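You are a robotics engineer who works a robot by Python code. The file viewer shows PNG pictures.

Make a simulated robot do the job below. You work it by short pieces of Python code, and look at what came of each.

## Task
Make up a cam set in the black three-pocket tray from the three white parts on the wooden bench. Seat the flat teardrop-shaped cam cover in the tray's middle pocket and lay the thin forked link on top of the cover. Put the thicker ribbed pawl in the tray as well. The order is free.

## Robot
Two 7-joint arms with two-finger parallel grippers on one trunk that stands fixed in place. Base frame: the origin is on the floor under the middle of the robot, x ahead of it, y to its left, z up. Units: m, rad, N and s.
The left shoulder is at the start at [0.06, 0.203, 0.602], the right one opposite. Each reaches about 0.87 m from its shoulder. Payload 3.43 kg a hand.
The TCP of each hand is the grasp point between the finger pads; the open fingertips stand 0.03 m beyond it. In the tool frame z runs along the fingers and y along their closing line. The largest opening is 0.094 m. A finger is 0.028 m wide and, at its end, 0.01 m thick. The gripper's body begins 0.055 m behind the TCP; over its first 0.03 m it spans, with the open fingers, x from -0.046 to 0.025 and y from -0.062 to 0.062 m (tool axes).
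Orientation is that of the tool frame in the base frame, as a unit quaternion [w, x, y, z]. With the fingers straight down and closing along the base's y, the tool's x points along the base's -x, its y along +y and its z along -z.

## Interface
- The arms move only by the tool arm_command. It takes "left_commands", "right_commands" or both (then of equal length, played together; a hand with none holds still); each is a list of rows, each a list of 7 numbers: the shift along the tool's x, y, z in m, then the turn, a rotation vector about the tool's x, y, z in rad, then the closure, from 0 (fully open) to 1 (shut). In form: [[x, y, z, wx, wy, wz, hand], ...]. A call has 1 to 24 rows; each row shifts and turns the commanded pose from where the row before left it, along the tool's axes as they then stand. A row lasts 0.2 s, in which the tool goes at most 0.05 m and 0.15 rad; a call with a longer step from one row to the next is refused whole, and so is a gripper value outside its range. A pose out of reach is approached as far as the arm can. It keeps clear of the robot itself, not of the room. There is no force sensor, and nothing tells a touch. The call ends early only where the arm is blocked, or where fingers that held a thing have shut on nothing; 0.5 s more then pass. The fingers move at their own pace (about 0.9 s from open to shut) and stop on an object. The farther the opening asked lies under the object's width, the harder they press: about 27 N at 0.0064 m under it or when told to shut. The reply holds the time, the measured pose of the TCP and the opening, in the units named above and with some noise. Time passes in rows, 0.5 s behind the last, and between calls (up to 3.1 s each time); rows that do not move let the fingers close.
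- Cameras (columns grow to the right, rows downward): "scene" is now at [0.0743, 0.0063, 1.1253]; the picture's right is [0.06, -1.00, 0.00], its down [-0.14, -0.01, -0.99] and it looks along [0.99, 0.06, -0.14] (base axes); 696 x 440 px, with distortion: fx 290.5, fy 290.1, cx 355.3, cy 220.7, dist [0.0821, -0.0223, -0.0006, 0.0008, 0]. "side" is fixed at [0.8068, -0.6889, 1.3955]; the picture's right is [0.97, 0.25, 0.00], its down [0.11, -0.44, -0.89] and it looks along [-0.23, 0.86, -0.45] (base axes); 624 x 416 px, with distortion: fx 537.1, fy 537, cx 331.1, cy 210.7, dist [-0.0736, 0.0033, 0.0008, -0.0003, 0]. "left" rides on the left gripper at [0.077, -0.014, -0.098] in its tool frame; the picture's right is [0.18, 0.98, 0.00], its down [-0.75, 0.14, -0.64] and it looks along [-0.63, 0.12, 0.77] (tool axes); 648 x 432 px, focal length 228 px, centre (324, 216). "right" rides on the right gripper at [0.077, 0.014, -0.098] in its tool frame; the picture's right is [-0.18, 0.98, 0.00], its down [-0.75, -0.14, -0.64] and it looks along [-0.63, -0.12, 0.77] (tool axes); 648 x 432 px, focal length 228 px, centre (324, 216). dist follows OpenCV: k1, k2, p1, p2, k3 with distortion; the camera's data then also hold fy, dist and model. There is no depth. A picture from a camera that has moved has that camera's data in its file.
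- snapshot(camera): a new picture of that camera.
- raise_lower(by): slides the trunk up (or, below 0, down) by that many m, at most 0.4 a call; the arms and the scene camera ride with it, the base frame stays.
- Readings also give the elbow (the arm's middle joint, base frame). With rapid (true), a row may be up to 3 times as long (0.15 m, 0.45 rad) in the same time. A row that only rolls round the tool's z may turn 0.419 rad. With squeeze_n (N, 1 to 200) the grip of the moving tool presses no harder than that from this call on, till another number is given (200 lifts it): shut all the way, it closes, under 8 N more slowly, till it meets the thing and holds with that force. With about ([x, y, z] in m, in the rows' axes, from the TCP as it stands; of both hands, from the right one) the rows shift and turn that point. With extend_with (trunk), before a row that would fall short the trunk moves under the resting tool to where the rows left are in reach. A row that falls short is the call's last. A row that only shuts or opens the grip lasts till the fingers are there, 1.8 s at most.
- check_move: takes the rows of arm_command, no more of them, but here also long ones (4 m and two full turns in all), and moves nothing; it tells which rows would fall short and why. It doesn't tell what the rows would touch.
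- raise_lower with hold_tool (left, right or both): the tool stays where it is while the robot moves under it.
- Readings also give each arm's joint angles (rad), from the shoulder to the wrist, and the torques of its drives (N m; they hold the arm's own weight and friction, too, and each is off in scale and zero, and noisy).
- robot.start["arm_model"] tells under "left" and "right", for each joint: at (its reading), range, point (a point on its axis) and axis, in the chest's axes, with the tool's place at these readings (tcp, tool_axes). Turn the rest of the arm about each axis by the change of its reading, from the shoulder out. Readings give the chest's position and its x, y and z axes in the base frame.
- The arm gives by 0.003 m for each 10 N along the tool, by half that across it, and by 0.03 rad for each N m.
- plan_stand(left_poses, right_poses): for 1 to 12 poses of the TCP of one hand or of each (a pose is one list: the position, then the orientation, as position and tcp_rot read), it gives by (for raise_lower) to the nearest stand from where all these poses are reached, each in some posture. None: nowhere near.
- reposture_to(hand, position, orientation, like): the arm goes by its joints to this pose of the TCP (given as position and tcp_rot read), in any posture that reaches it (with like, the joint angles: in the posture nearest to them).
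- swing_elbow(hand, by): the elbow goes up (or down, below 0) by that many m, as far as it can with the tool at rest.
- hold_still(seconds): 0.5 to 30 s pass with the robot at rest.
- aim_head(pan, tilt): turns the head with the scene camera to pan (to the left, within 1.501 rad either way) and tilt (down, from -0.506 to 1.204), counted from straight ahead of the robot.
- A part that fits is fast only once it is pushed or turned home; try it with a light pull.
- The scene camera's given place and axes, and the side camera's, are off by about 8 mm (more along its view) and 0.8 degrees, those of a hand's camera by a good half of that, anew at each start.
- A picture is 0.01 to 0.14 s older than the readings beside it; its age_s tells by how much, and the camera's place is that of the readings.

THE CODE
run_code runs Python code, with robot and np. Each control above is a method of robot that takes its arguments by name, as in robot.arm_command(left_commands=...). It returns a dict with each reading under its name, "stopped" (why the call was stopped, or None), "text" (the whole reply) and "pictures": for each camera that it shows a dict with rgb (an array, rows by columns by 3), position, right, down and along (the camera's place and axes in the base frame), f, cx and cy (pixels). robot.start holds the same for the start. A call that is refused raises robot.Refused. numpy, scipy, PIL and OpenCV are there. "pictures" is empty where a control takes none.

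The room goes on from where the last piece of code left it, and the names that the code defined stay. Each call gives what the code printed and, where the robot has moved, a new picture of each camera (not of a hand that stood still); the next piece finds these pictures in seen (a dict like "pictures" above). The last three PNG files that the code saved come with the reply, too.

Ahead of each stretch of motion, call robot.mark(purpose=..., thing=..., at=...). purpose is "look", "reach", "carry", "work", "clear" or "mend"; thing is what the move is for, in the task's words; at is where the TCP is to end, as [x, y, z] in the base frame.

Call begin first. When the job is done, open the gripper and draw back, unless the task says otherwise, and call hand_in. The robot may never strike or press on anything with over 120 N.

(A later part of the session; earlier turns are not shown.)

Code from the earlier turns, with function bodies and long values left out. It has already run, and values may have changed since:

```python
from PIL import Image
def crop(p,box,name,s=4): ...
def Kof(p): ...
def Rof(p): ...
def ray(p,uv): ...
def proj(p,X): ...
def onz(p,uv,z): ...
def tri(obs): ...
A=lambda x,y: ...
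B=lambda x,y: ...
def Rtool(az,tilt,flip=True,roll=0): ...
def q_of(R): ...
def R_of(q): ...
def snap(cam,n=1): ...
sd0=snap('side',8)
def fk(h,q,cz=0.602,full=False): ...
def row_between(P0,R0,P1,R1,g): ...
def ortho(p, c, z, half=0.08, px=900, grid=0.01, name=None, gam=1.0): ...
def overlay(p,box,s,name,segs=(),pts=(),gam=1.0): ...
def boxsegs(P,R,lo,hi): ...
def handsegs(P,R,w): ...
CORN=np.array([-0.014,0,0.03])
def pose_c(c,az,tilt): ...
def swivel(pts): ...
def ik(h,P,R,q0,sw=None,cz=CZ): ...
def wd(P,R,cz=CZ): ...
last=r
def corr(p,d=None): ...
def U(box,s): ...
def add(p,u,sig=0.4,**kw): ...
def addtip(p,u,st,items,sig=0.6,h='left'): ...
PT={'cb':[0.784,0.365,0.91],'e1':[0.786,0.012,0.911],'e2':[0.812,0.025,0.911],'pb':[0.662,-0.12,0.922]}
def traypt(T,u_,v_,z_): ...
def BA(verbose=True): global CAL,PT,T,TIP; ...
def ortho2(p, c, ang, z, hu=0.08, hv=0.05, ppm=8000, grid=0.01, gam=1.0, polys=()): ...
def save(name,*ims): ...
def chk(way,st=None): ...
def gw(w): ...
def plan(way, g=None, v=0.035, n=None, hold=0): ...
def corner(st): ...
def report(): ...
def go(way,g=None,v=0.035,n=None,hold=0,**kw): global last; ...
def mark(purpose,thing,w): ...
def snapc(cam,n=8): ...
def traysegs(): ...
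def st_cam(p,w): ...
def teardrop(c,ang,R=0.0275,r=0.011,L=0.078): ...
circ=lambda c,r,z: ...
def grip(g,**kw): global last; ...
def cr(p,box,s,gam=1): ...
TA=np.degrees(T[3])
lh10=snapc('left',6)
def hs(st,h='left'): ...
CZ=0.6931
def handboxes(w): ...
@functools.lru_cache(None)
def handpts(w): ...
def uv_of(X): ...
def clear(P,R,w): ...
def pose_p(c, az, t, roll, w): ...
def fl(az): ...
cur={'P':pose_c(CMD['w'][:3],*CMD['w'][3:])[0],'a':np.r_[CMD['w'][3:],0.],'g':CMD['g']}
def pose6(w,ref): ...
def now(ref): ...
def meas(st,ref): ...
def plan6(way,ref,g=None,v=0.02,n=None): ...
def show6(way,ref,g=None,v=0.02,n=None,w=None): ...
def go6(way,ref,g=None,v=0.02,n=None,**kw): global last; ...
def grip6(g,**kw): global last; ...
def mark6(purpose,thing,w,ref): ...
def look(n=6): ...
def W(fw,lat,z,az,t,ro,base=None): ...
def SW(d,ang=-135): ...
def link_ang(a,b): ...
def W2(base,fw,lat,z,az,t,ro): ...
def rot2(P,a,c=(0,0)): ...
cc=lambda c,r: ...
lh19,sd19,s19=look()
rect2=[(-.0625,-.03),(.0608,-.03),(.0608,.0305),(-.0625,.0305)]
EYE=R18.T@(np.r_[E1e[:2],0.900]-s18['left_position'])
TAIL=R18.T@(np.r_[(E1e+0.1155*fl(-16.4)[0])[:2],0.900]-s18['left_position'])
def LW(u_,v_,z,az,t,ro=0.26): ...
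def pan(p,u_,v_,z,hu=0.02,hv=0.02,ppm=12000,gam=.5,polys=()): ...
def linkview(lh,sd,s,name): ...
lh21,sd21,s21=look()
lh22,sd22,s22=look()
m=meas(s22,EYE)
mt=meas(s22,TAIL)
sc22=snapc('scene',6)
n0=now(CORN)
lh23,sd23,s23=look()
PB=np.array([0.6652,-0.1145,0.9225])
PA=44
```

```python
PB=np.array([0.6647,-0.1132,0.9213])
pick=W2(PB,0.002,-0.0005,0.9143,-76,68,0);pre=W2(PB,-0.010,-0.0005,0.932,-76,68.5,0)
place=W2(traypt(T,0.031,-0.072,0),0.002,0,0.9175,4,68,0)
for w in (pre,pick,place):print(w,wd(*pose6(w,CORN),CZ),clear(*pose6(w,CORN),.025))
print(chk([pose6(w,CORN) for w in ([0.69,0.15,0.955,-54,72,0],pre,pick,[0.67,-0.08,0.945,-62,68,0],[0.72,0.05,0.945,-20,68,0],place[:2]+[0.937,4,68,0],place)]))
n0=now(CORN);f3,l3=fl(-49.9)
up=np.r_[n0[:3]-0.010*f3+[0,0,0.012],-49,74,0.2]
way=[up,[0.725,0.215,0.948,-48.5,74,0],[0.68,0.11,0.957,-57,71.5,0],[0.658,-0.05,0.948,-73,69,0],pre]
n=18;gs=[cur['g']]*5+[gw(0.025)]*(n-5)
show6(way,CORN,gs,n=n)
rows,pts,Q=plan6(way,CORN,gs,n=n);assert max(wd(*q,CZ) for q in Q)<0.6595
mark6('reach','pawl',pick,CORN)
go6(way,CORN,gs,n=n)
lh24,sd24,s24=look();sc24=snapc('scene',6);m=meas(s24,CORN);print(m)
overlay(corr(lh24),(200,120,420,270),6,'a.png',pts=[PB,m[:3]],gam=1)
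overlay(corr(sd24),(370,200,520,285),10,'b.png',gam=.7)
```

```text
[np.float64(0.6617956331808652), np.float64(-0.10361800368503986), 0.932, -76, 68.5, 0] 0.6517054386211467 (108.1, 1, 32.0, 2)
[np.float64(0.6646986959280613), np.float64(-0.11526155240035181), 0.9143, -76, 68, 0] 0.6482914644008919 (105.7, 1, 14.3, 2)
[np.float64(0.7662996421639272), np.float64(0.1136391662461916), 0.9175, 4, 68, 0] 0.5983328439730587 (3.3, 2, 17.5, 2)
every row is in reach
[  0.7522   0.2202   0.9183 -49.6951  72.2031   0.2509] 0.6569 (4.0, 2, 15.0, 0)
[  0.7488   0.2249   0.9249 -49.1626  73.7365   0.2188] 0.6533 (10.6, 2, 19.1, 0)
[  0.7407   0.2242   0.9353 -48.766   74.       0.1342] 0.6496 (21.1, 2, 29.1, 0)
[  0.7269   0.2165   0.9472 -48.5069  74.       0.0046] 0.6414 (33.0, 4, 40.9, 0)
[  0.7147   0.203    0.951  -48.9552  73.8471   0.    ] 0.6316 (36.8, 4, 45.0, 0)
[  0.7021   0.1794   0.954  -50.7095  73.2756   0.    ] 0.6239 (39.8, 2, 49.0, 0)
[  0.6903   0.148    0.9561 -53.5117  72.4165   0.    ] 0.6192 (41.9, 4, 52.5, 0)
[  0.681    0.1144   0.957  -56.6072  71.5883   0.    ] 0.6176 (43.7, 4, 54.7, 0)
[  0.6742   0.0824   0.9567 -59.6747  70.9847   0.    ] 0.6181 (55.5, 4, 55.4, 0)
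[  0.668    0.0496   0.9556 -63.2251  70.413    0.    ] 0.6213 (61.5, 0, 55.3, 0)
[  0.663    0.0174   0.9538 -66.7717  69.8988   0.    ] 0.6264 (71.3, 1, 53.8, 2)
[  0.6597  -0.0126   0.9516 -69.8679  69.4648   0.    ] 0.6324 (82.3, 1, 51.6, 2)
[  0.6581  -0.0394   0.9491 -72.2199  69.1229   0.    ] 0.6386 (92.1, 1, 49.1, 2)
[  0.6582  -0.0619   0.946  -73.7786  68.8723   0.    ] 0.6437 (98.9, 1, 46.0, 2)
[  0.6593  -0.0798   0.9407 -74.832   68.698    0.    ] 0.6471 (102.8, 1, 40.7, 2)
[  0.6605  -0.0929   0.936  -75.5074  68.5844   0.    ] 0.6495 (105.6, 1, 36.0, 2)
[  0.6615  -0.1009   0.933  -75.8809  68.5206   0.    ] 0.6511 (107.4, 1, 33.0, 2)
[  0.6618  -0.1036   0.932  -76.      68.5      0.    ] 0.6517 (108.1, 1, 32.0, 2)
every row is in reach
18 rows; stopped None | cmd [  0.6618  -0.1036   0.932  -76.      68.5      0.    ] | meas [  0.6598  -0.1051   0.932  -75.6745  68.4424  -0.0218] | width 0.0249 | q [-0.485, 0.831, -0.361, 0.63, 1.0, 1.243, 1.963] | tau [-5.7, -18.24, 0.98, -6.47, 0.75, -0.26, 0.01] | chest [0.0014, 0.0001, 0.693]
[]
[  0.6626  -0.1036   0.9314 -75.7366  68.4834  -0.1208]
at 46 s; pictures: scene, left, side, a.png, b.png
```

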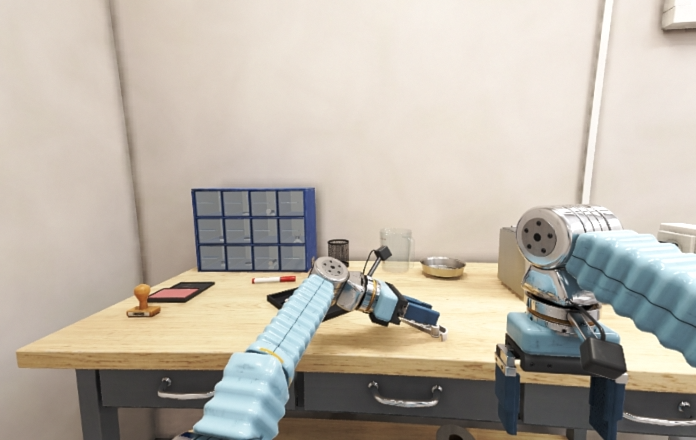

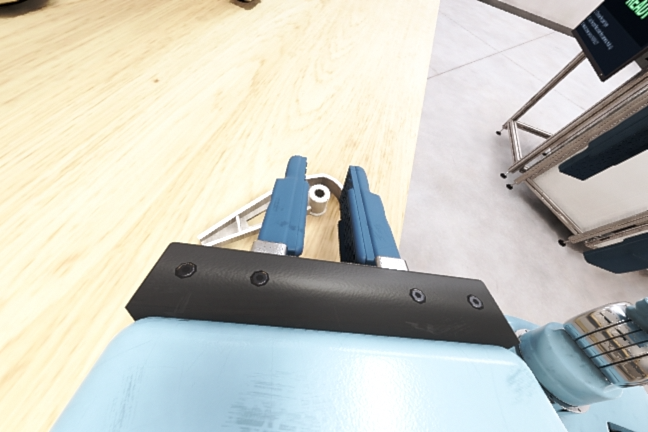

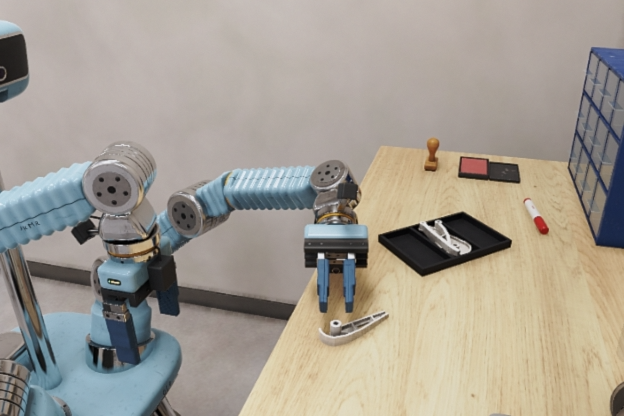

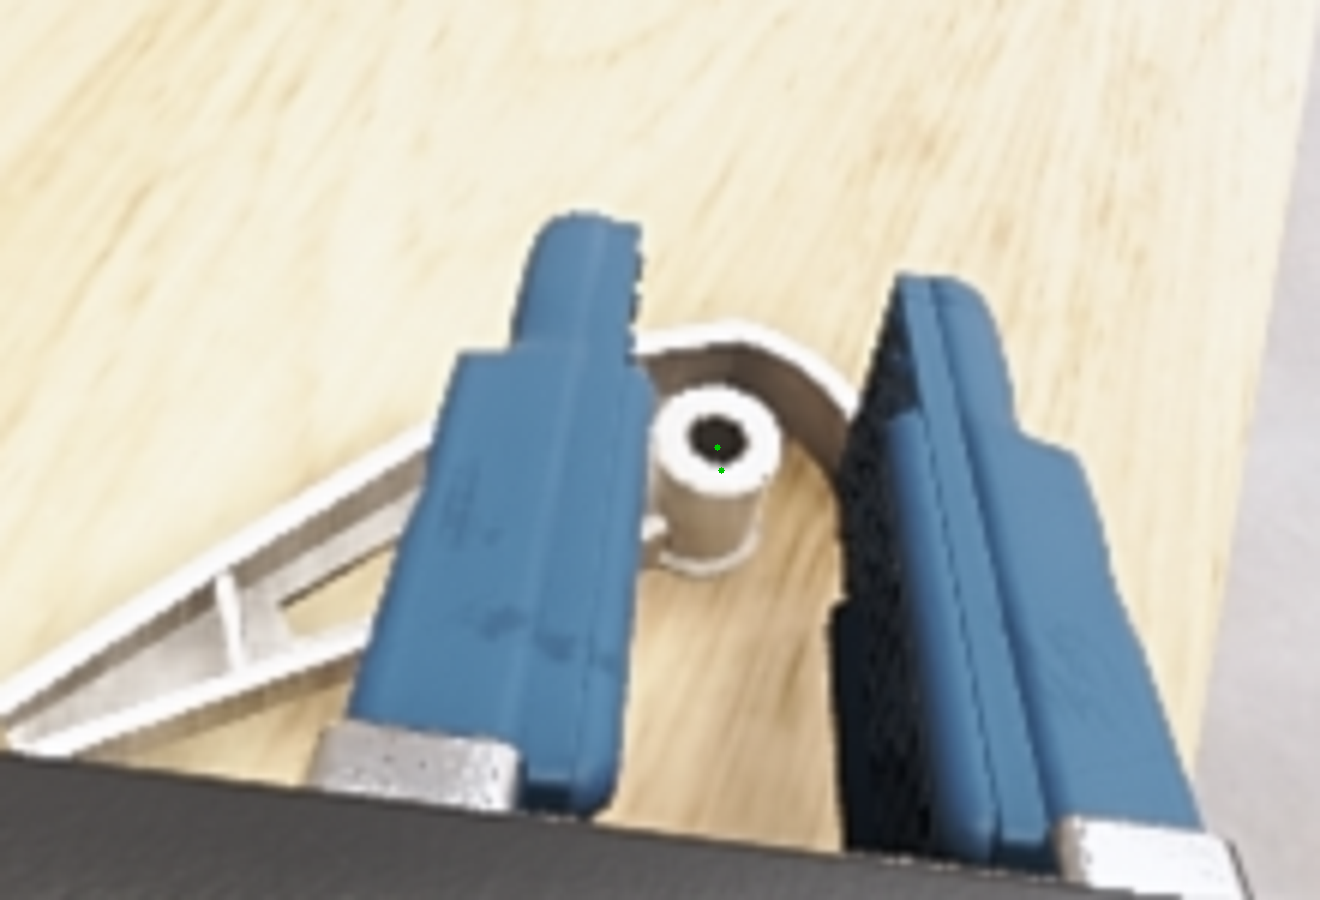

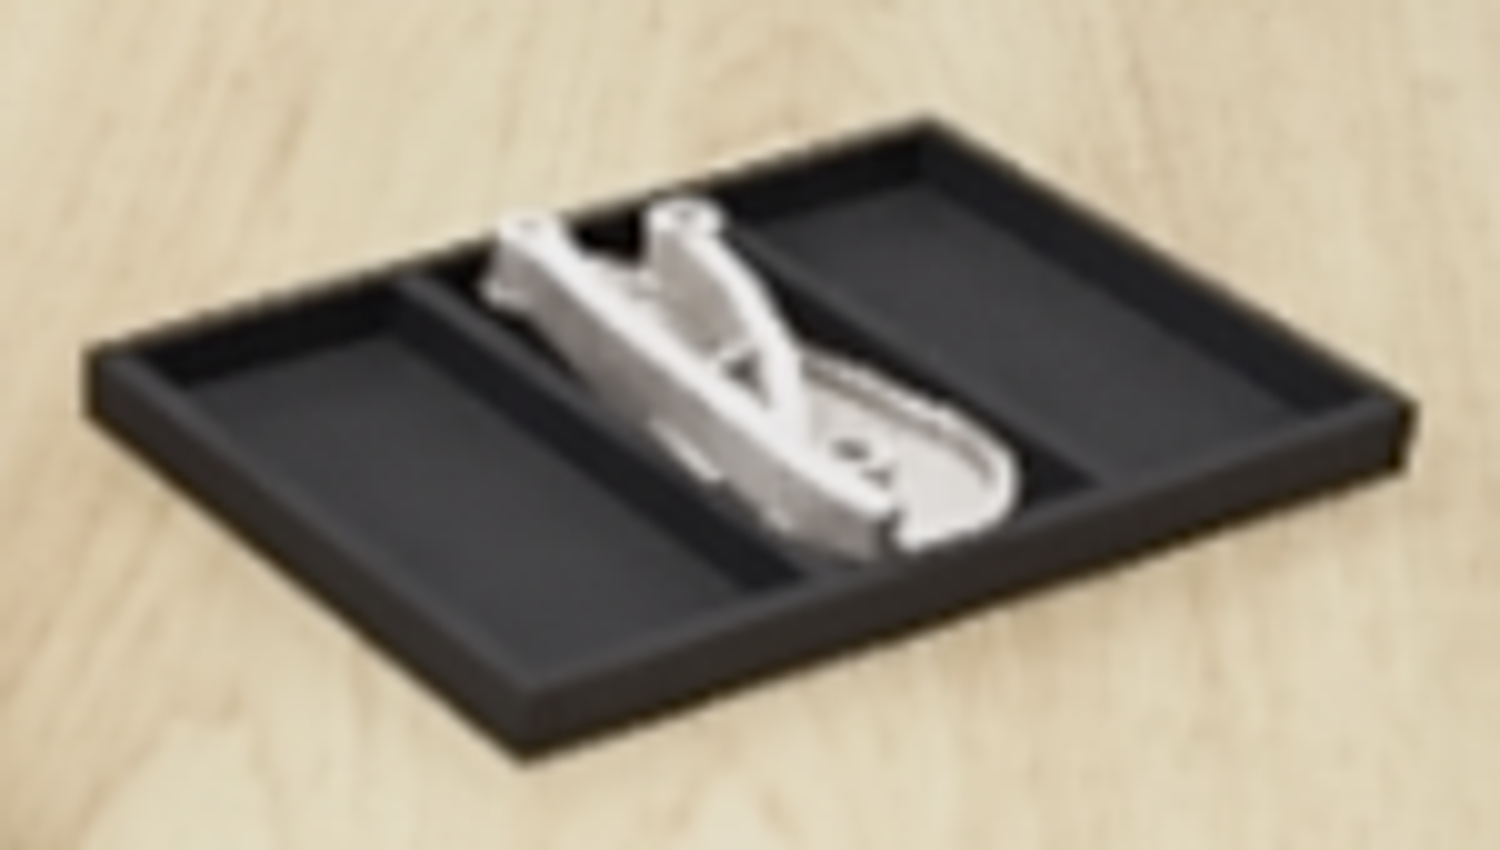

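```python
PB,r1=tri([(corr(lh24),U((200,120),6)(718,438)),(corr(sd0),U((310,275),8)(206,386))]);print(PB,r1)
pick=W2(PB,0.002,-0.0007,0.9148,-76,68,0)
mark6('reach','pawl',pick,CORN)
go6([pick],CORN,n=4)
lh25,sd25,s25=look(3);m=meas(s25,CORN);f4,l4=fl(-76);print(m,(m[:3]-PB)@f4,(m[:3]-PB)@l4)
# the bore must still be where it was measured
uv=proj(corr(lh25),PB);x0,y0=np.round(uv).astype(int);pt=lh25['rgb'][y0-7:y0+8,x0-7:x0+8].mean(2);yy,xx=np.nonzero(pt<90);print(len(xx),xx.mean()-7+x0-uv[0],yy.mean()-7+y0-uv[1])
assert len(xx)>30 and abs((m[:3]-PB)@l4)<0.002 and (m[:3]-PB)@f4>0.0003 and m[2]<0.916
grip6(1.0);assert 0.011<last['left_width']<0.018
lh26,sd26,s26=look(3);print(meas(s26,CORN))
mark6('carry','pawl',place,CORN)
go6([W2(PB,0.0,-0.002,0.925,-74.5,68,0),[0.668,-0.09,0.944,-66,68,0]],CORN,n=6)
lh27,sd27,s27=look()
save('a.png',*[cr(p,(180,145,400,260),5) for p in (lh25,lh26,lh27)])
save('b.png',cr(sd27,(290,250,410,355),9))
```

```text
[ 0.6649 -0.1141  0.9219] [array([0., 0.]), array([0., 0.])]
4 rows; stopped None | cmd [  0.6647  -0.1162   0.9148 -76.      68.       0.    ] | meas [  0.6646  -0.1155   0.9144 -76.1443  67.9851  -0.055 ] | width 0.0249 | q [-0.49, 0.853, -0.354, 0.648, 0.998, 1.22, 1.941] | tau [-5.71, -18.43, 1.44, -6.75, 0.85, -0.27, -0.01] | chest [0.0014, 0.0001, 0.693]
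[]
[  0.6647  -0.1166   0.9145 -76.2444  67.9081  -0.1087] 0.0023580666091349957 -0.0008368773446271318
66 2.151680295052415 -0.2775205908560281
width 0.0147 None
[  0.6651  -0.1162   0.9145 -76.2446  67.9787  -0.087 ]
6 rows; stopped None | cmd [  0.668  -0.09    0.944 -66.     68.      0.   ] | meas [  0.6667  -0.0903   0.9438 -66.0934  67.8903  -0.092 ] | width 0.0147 | q [-0.586, 0.724, -0.473, 0.81, 0.986, 1.082, 2.004] | tau [-5.45, -16.53, 0.38, -6.8, 0.69, -0.28, 0.02] | chest [0.0013, 0.0001, 0.6931]
[]
at 49 s; pictures: scene, left, side, a.png, b.png
```

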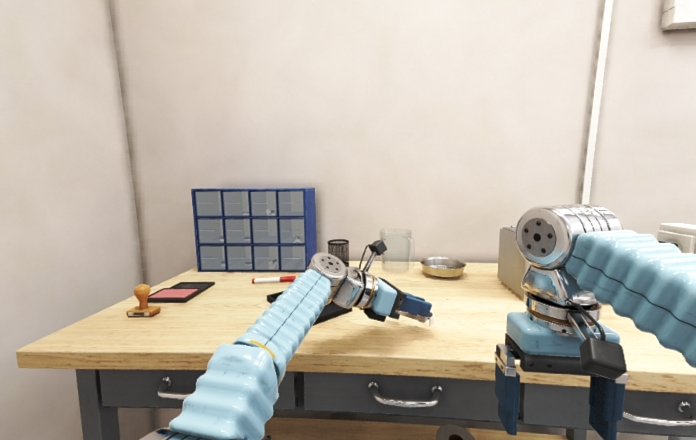

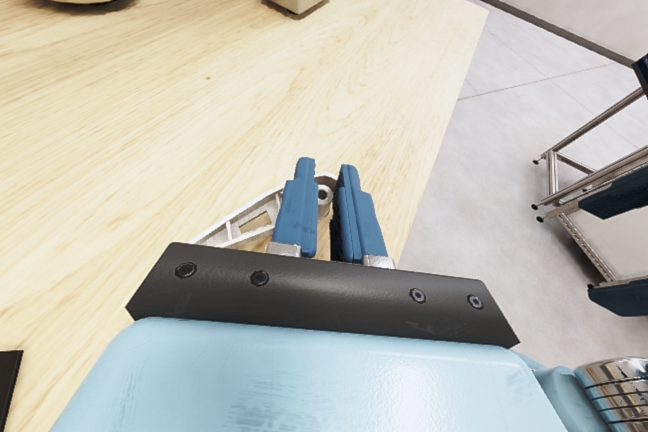

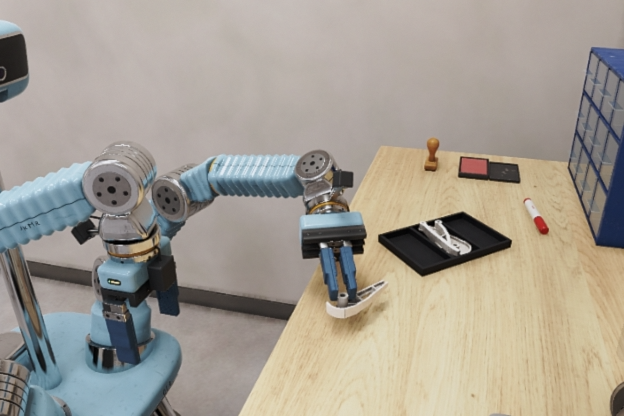

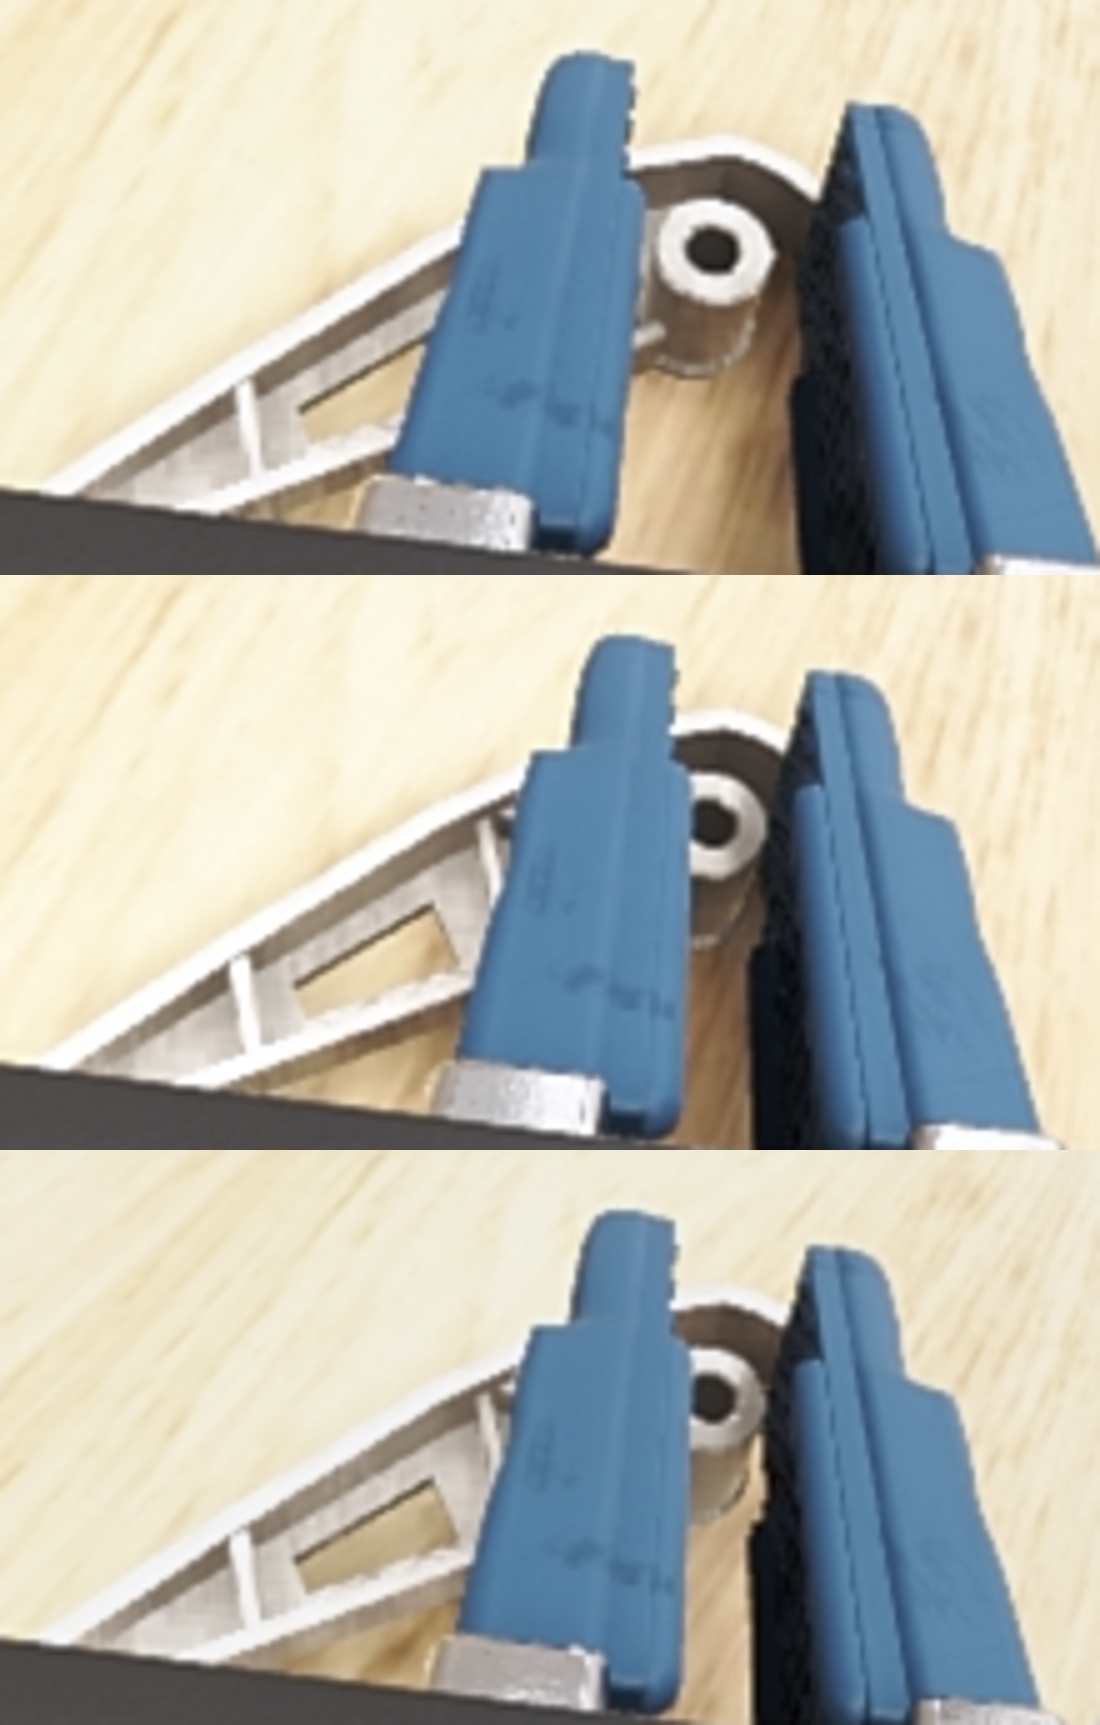

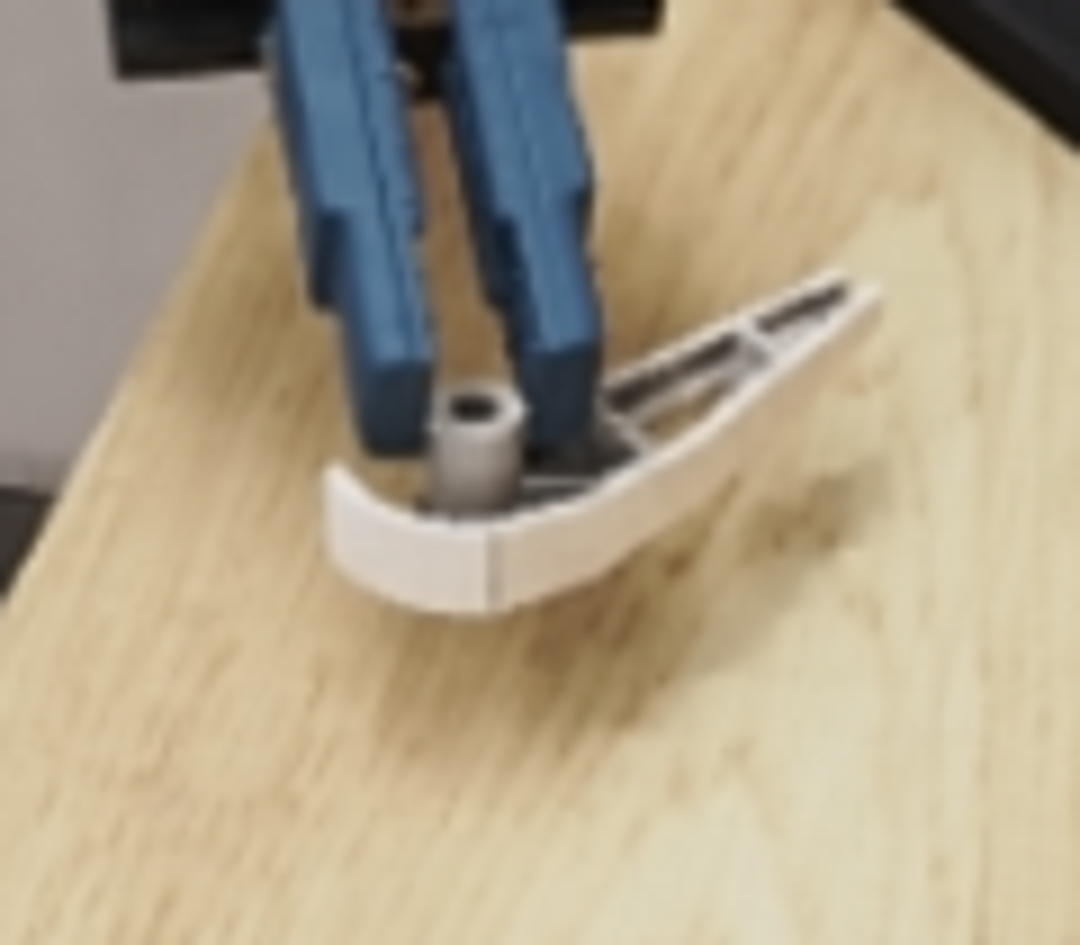

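```python
R26=R_of(s26['left_tcp_rot']);PB2=onz(corr(lh26),U((180,145),5)(711,822-575),PB[2]);print(PB2)
BOSS=R26.T@(np.r_[PB2[:2],0.9]-s26['left_position'])
PAWL=np.array([(-21,11),(-24,8),(-23,-4),(-13,-16),(4,-20),(26,-17),(60,-8),(87,-1),(86,8),(8,7),(0,9)])/1e3
PW=(np.c_[rot2(PAWL,44,PB2[:2]),np.full(len(PAWL),0.9)]-s26['left_position'])@R26
way=[[0.70,0.01,0.934,-33,68,0],[0.752,0.095,0.931,-2,68,0],LW(0.031,-0.0725,0.9205,3,68,0)]
rows,pts,Q=plan6(way,BOSS,n=17)
for p,q,r in zip(pts[1:],Q[1:],rows):
    X=q[0]+PW@q[1].T;print(p,clear(*q,.015),uv_of(X[7]),round(np.linalg.norm(r[3:6]),3))
mark6('carry','pawl',LW(0.031,-0.0725,0.903,3,68,0),BOSS)
go6(way,BOSS,n=17)
lh28,sd28,s28=look();m=meas(s28,BOSS);print(m,uv_of(m[:3]))
X=s28['left_position']+PW@R_of(s28['left_tcp_rot']).T;print(uv_of(X).T,X[:,2])
rect3=[(-.062,-.0963),(.061,-.0963),(.061,-.0363),(-.062,-.0363)]
save('a.png',pan(sd28,0,-.066,.9142,.08,.04,6000,.6,[rect3]),pan(sd28,0,-.066,m[2],.08,.04,6000,.8,[uv_of(X)]),pan(lh28,0,-.066,m[2]+.007,.08,.04,6000,.8,[uv_of(X)]))
save('b.png',cr(lh28,(60,90,340,260),5,.9))
```

```text
[ 0.6645 -0.1148  0.9219]
[  0.6676  -0.0869   0.9296 -65.4107  68.       0.    ] (117.7, 1, 44.2, 2) [ 0.0947 -0.1941] 0.01
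[  0.6688  -0.0815   0.9301 -63.6628  68.       0.    ] (116.8, 1, 44.6, 2) [ 0.089  -0.1901] 0.031
[  0.6709  -0.0727   0.9307 -60.8159  68.       0.    ] (114.5, 1, 45.2, 2) [ 0.0798 -0.1836] 0.05
[  0.674   -0.0609   0.9315 -56.967   68.       0.    ] (109.9, 1, 46.1, 2) [ 0.0677 -0.175 ] 0.067
[  0.6784  -0.0465   0.9324 -52.247   68.       0.    ] (104.5, 1, 46.9, 2) [ 0.0536 -0.1647] 0.082
[  0.6839  -0.0303   0.9332 -46.8167  68.       0.    ] (98.6, 1, 47.7, 2) [ 0.0381 -0.1533] 0.095
[  0.6905  -0.0127   0.9337 -40.8611  68.       0.    ] (92.4, 1, 48.2, 2) [ 0.0222 -0.1414] 0.104
[  0.698    0.0055   0.934  -34.5829  68.       0.    ] (82.5, 4, 48.5, 2) [ 0.0066 -0.1295] 0.11
[  0.7064   0.0233   0.934  -28.1793  68.       0.    ] (66.6, 4, 48.5, 2) [-0.0076 -0.118 ] 0.112
[  0.7158   0.0399   0.9337 -21.8501  68.       0.    ] (52.2, 4, 48.2, 2) [-0.0193 -0.1074] 0.11
[  0.7257   0.0554   0.9333 -15.8499  68.       0.    ] (40.4, 4, 47.8, 2) [-0.0287 -0.0973] 0.105
[  0.7355   0.07     0.9326 -10.4126  68.       0.    ] (33.5, 4, 47.1, 2) [-0.0364 -0.0875] 0.095
[ 0.7445  0.0834  0.9318 -5.7339 68.      0.    ] (32.1, 4, 46.3, 2) [-0.0427 -0.0784] 0.082
[ 0.7521  0.0951  0.931  -1.964  68.      0.    ] (31.3, 2, 45.5, 2) [-0.0478 -0.0703] 0.066
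[ 0.7584  0.1048  0.9264  0.7752 68.      0.    ] (26.7, 2, 40.9, 2) [-0.0515 -0.0632] 0.048
[ 0.7625  0.111   0.9219  2.4394 68.      0.    ] (22.2, 2, 36.4, 2) [-0.0538 -0.0583] 0.029
[ 0.7639  0.1132  0.9205  3.     68.      0.    ] (20.8, 2, 35.0, 2) [-0.0546 -0.0567] 0.01
17 rows; stopped None | cmd [ 0.7639  0.1132  0.9205  3.     68.      0.    ] | meas [ 0.7623  0.1126  0.9191  3.2621 67.9899  0.2218] | width 0.0147 | q [-0.99, 0.923, -1.44, 1.059, 0.771, 0.553, 2.944] | tau [-5.89, -14.12, -7.11, -6.18, 0.02, -0.79, 0.0] | chest [0.0013, -0.0, 0.6926]
[]
[ 0.7627  0.1132  0.9217  3.0974 67.9575  0.0721] [ 0.0301 -0.0734]
[[ 0.049   0.0524  0.0535  0.0457  0.0296  0.0074 -0.0276 -0.0554 -0.056
   0.0211  0.0286]
 [-0.0878 -0.0853 -0.0733 -0.0598 -0.053  -0.0522 -0.0553 -0.0576 -0.0667
  -0.0789 -0.0822]] [0.9217 0.9217 0.9217 0.9217 0.9218 0.9218 0.9219 0.9219 0.9219 0.9217
 0.9217]
at 53 s; pictures: scene, left, side, a.png, b.png
```

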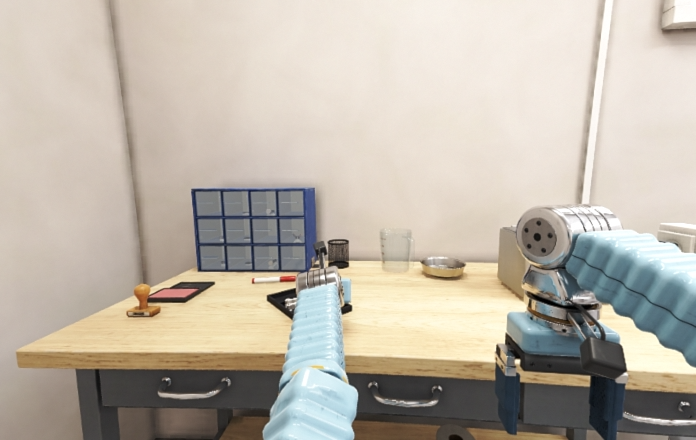

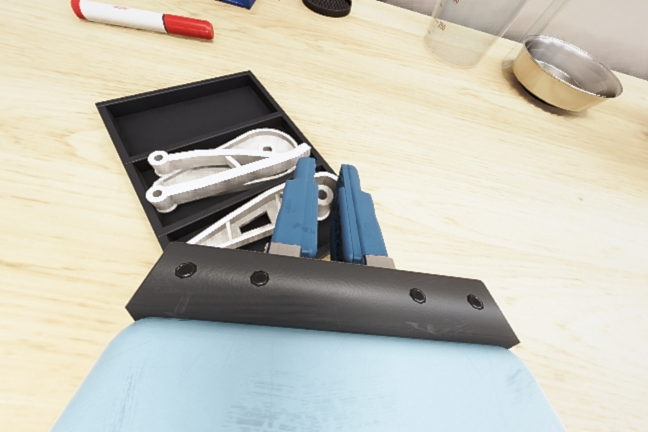

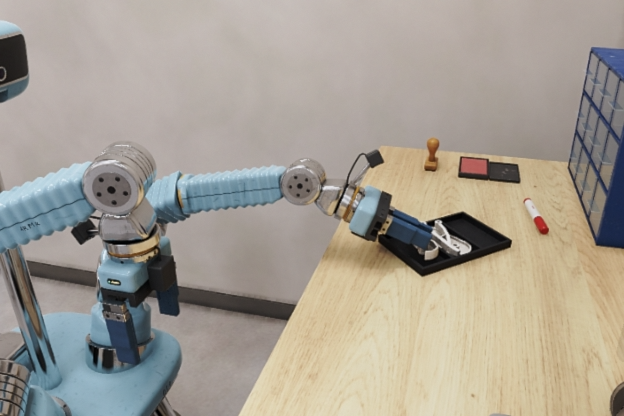

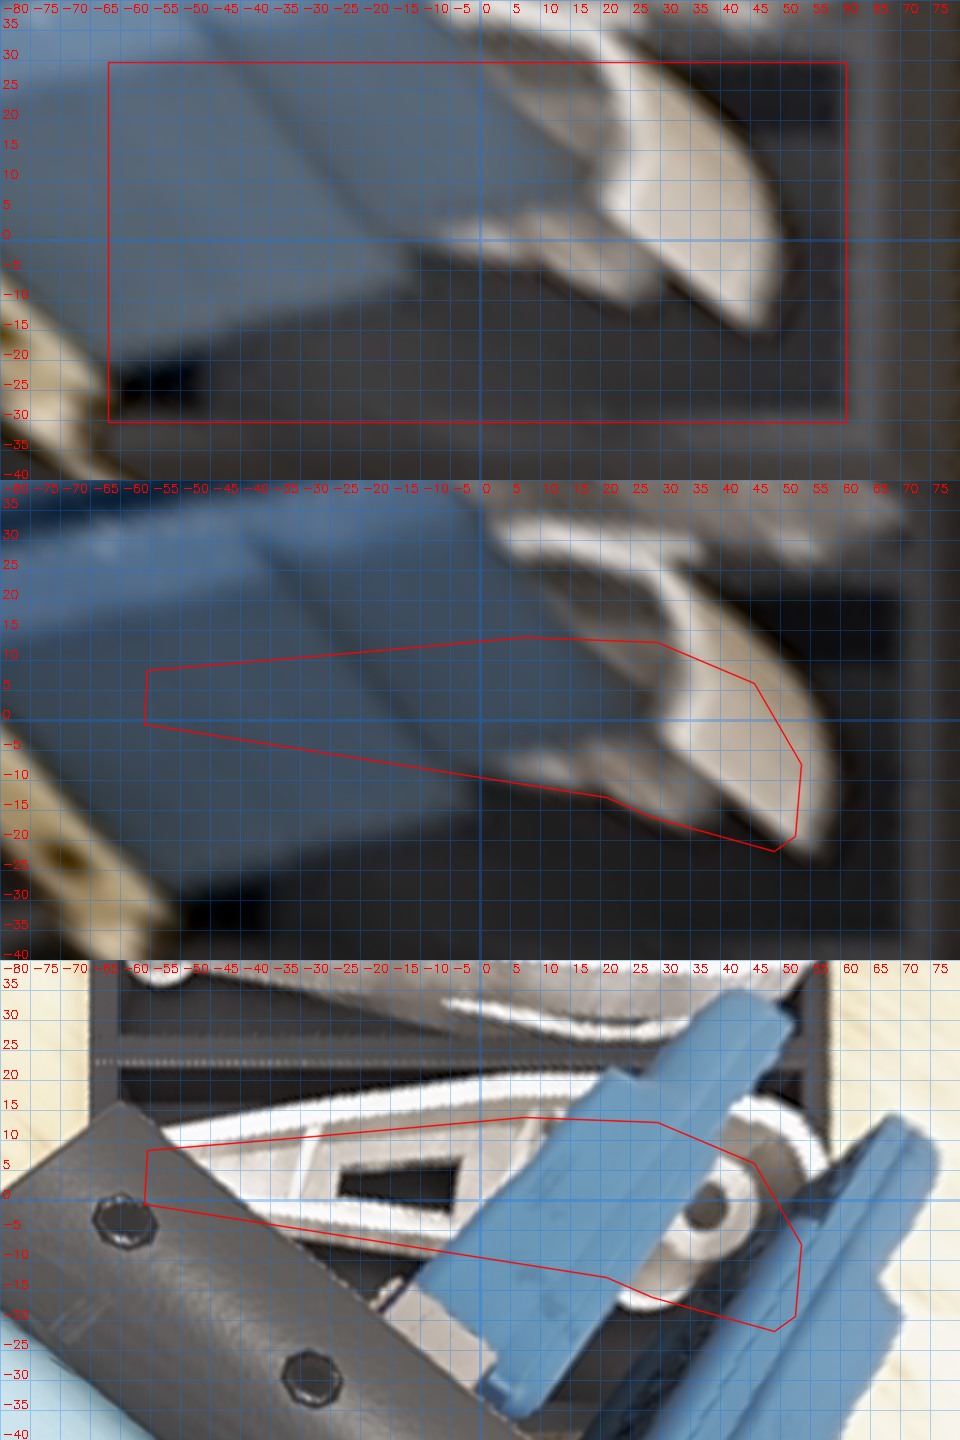

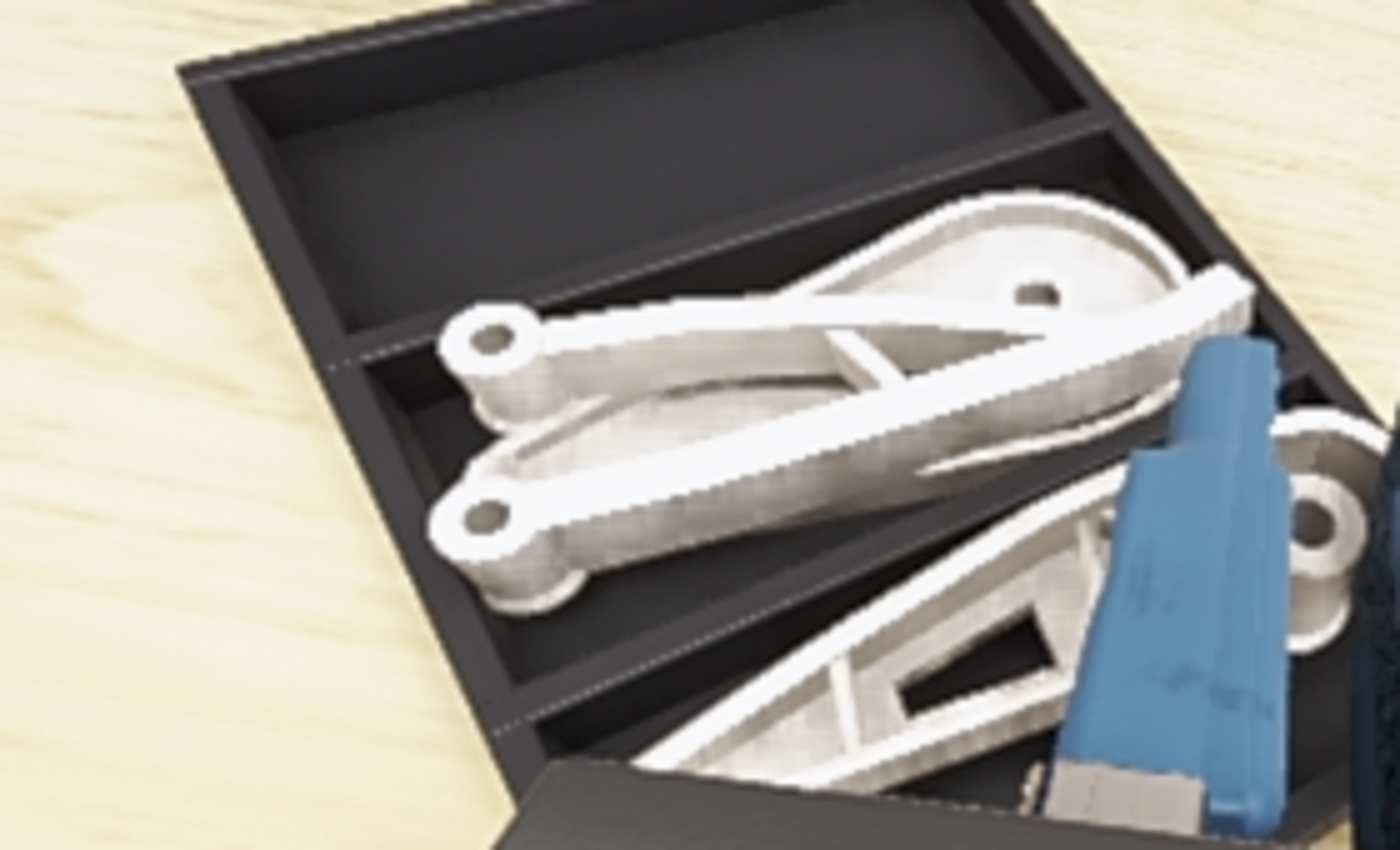

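```python
go6([LW(0.0308,-0.0725,0.9028,3,68,0)],BOSS,n=5)
lh29,sd29,s29=look();m=meas(s29,BOSS);print(m,uv_of(m[:3]))
save('a.png',*[cr(p,(110,110,400,265),5,.8) for p in (lh28,lh29)])
overlay(corr(sd29),(350,190,520,285),8,'b.png',traysegs(),gam=.6)
```

```text
5 rows; stopped None | cmd [ 0.7638  0.1133  0.9028  3.     68.      0.    ] | meas [ 0.7623  0.1139  0.9035  3.1597 67.9871  0.1193] | width 0.0147 | q [-1.011, 0.942, -1.456, 1.129, 0.852, 0.51, 2.875] | tau [-5.57, -14.3, -6.74, -5.58, 0.11, -0.66, -0.04] | chest [0.0013, -0.0, 0.6928]
[]
[ 0.7637  0.1128  0.9033  3.08   68.1564  0.2274] [ 0.0311 -0.0729]
at 54 s; pictures: scene, left, side, a.png, b.png
```

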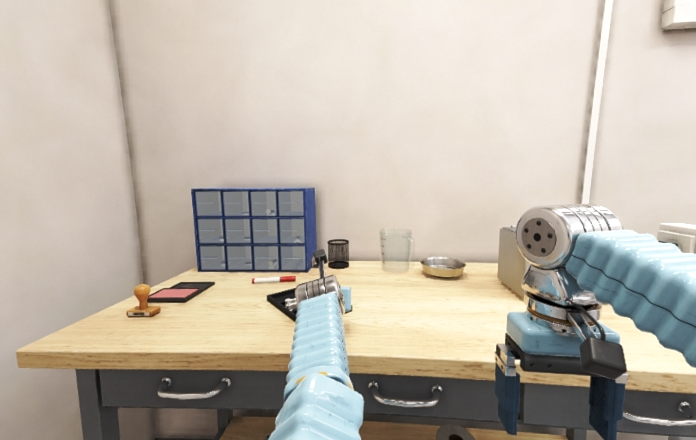

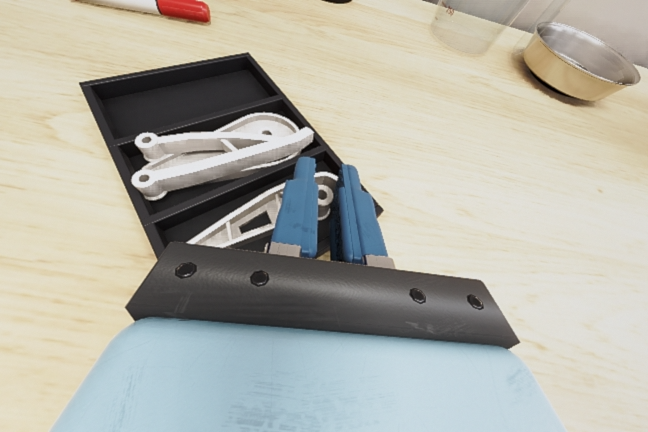

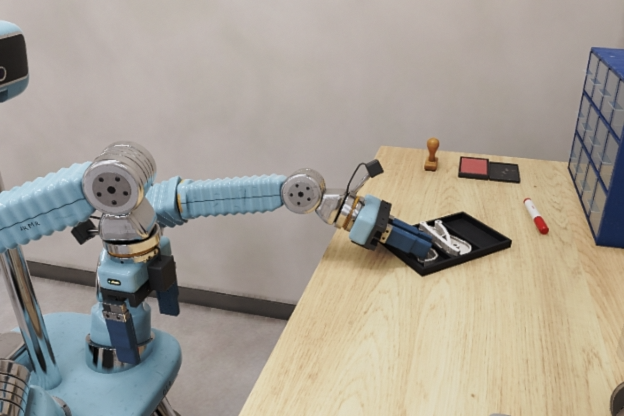

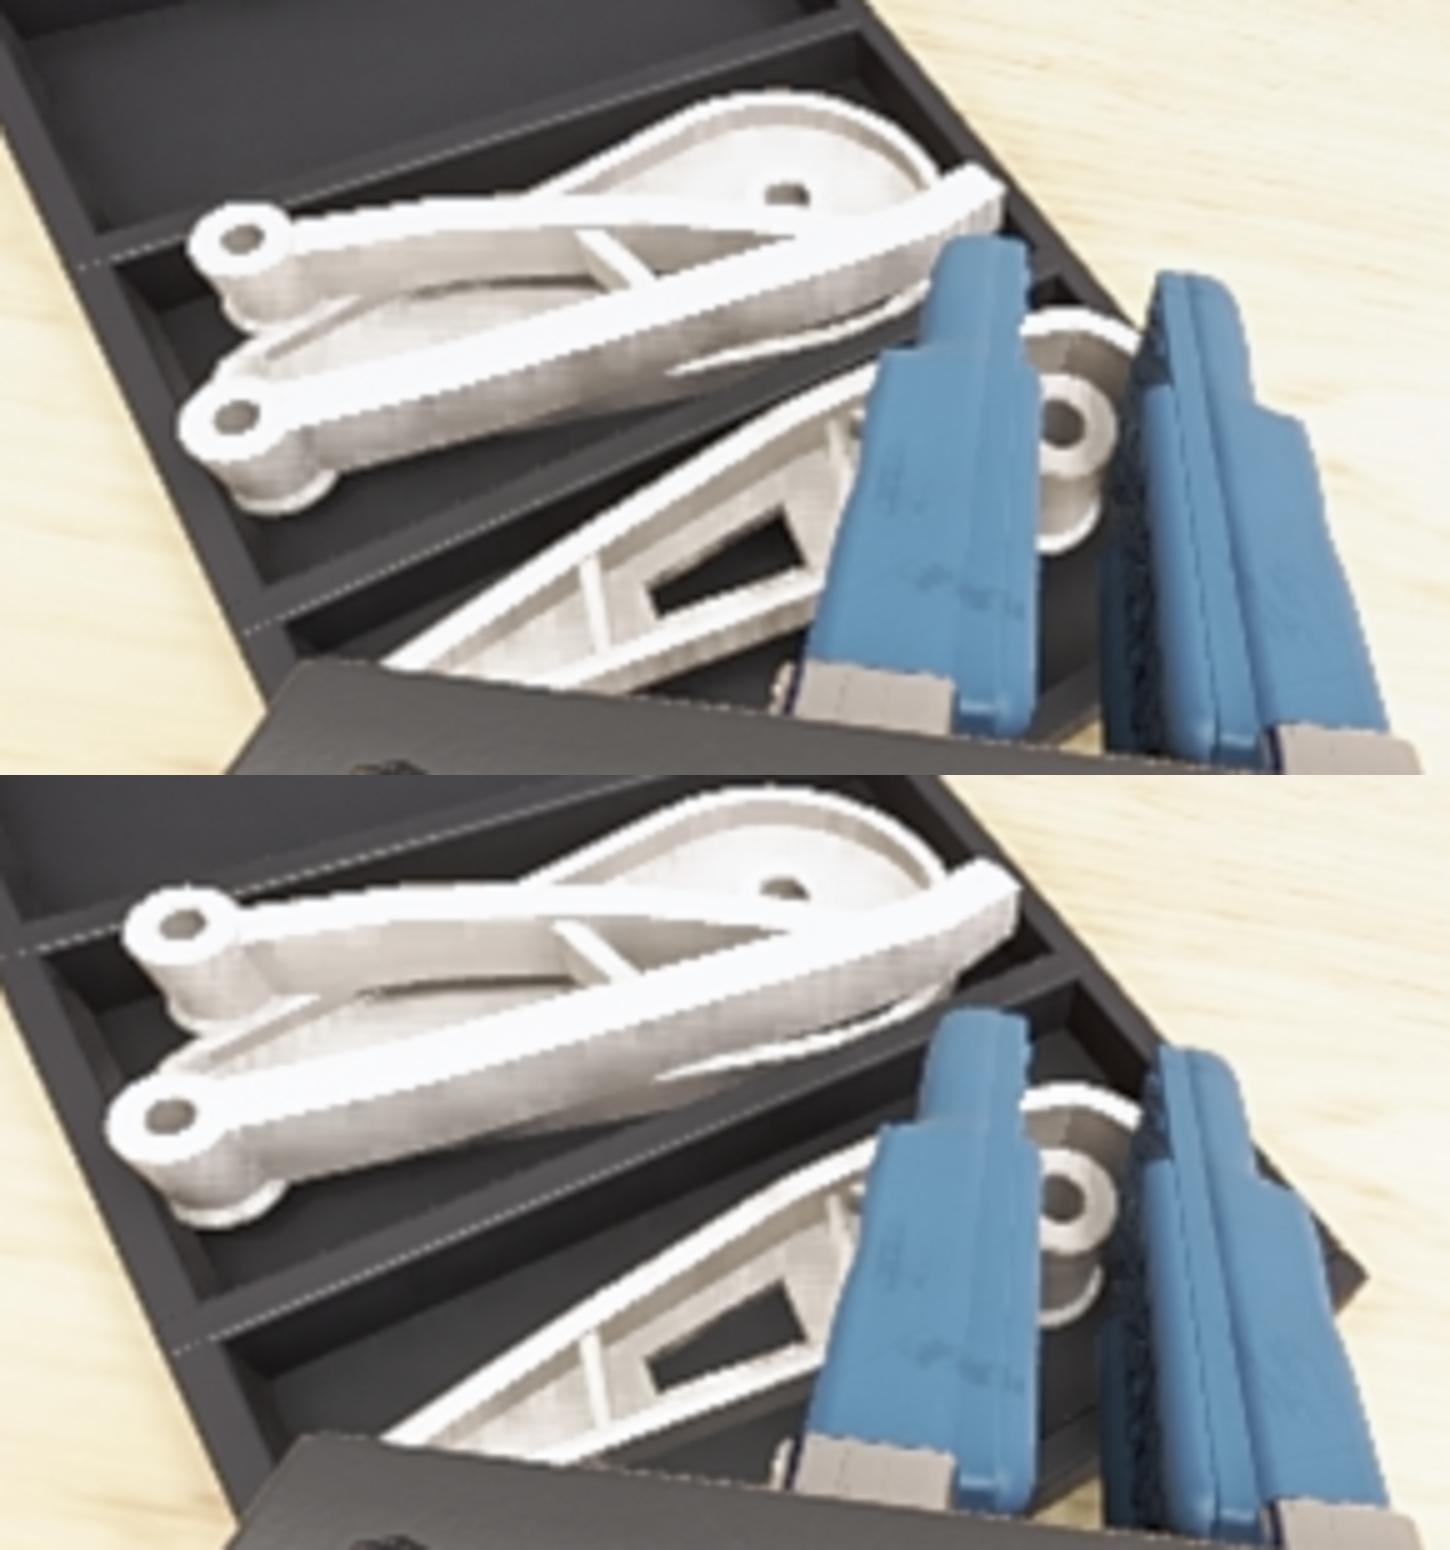

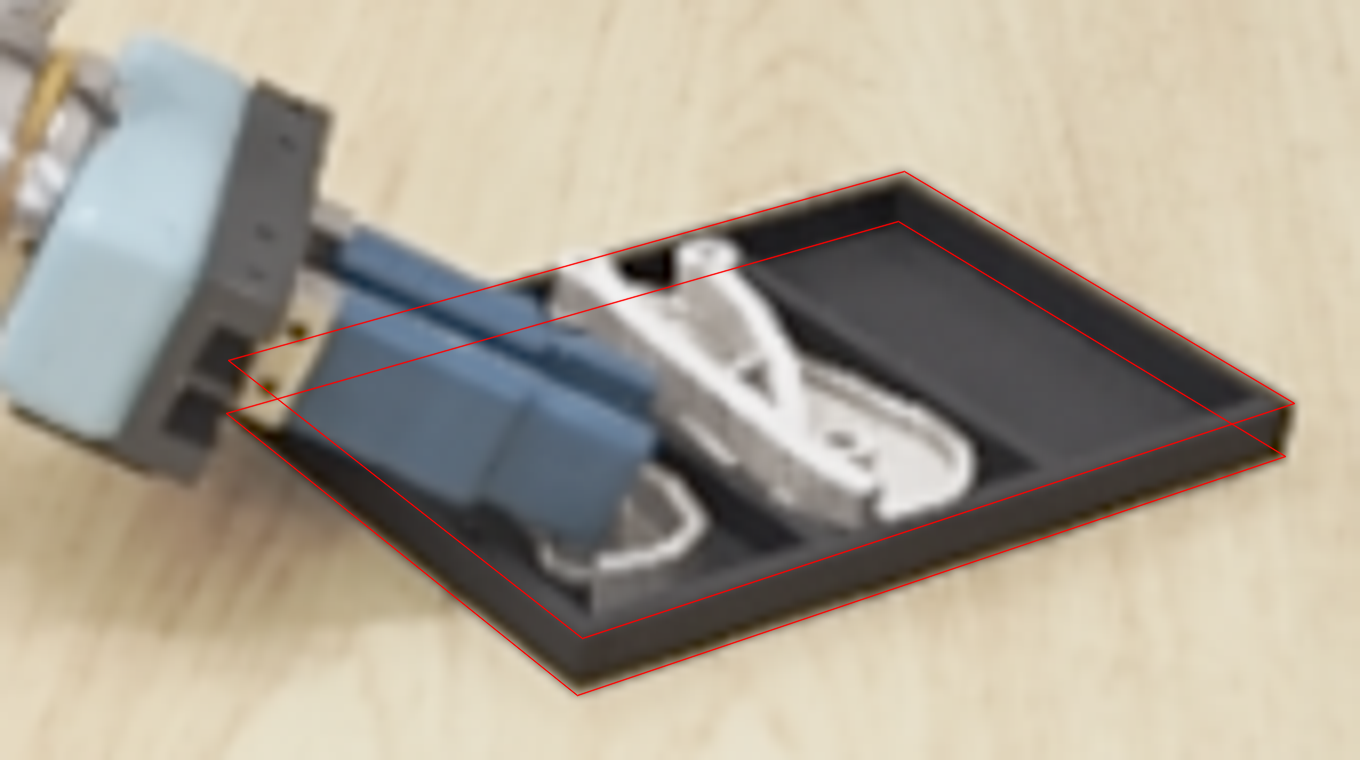

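```python
n0=now(CORN);end=[0.665,0.125,1.015,-10,68,0]
mark6('clear','pawl',end,CORN)
grip6(gw(0.025))
way=[[n0[0]-0.005,n0[1],n0[2]+0.018,2.3,68,0],end]
n=10;gs=[cur['g']]*5+[0]*(n-5)
go6(way,CORN,gs,n=n)
lh30,sd30,s30=look(8)
overlay(corr(sd30),(370,200,520,285),10,'a.png',gam=.7)
overlay(corr(lh30),(150,85,420,255),5,'b.png',gam=.8)
d=np.abs(sd30['rgb']/sd30['rgb'][350:,400:].mean()-sd0['rgb']/sd0['rgb'][350:,400:].mean()).mean(2)
Image.fromarray((d*600).clip(0,255).astype(np.uint8)).resize((1248,832)).save('c.png')
```

```text
width 0.0253 None
10 rows; stopped None | cmd [  0.665   0.125   1.015 -10.     68.      0.   ] | meas [  0.6639   0.1246   1.0148 -10.0662  68.2374   0.0471] | width 0.094 | q [-1.29, 0.604, -1.52, 1.253, 0.745, 0.651, 2.63] | tau [-3.63, -6.74, -3.32, -6.91, 0.24, -0.65, -0.02] | chest [0.001, 0.0002, 0.6928]
[]
at 57 s; pictures: scene, left, side, a.png, b.png, c.png
```

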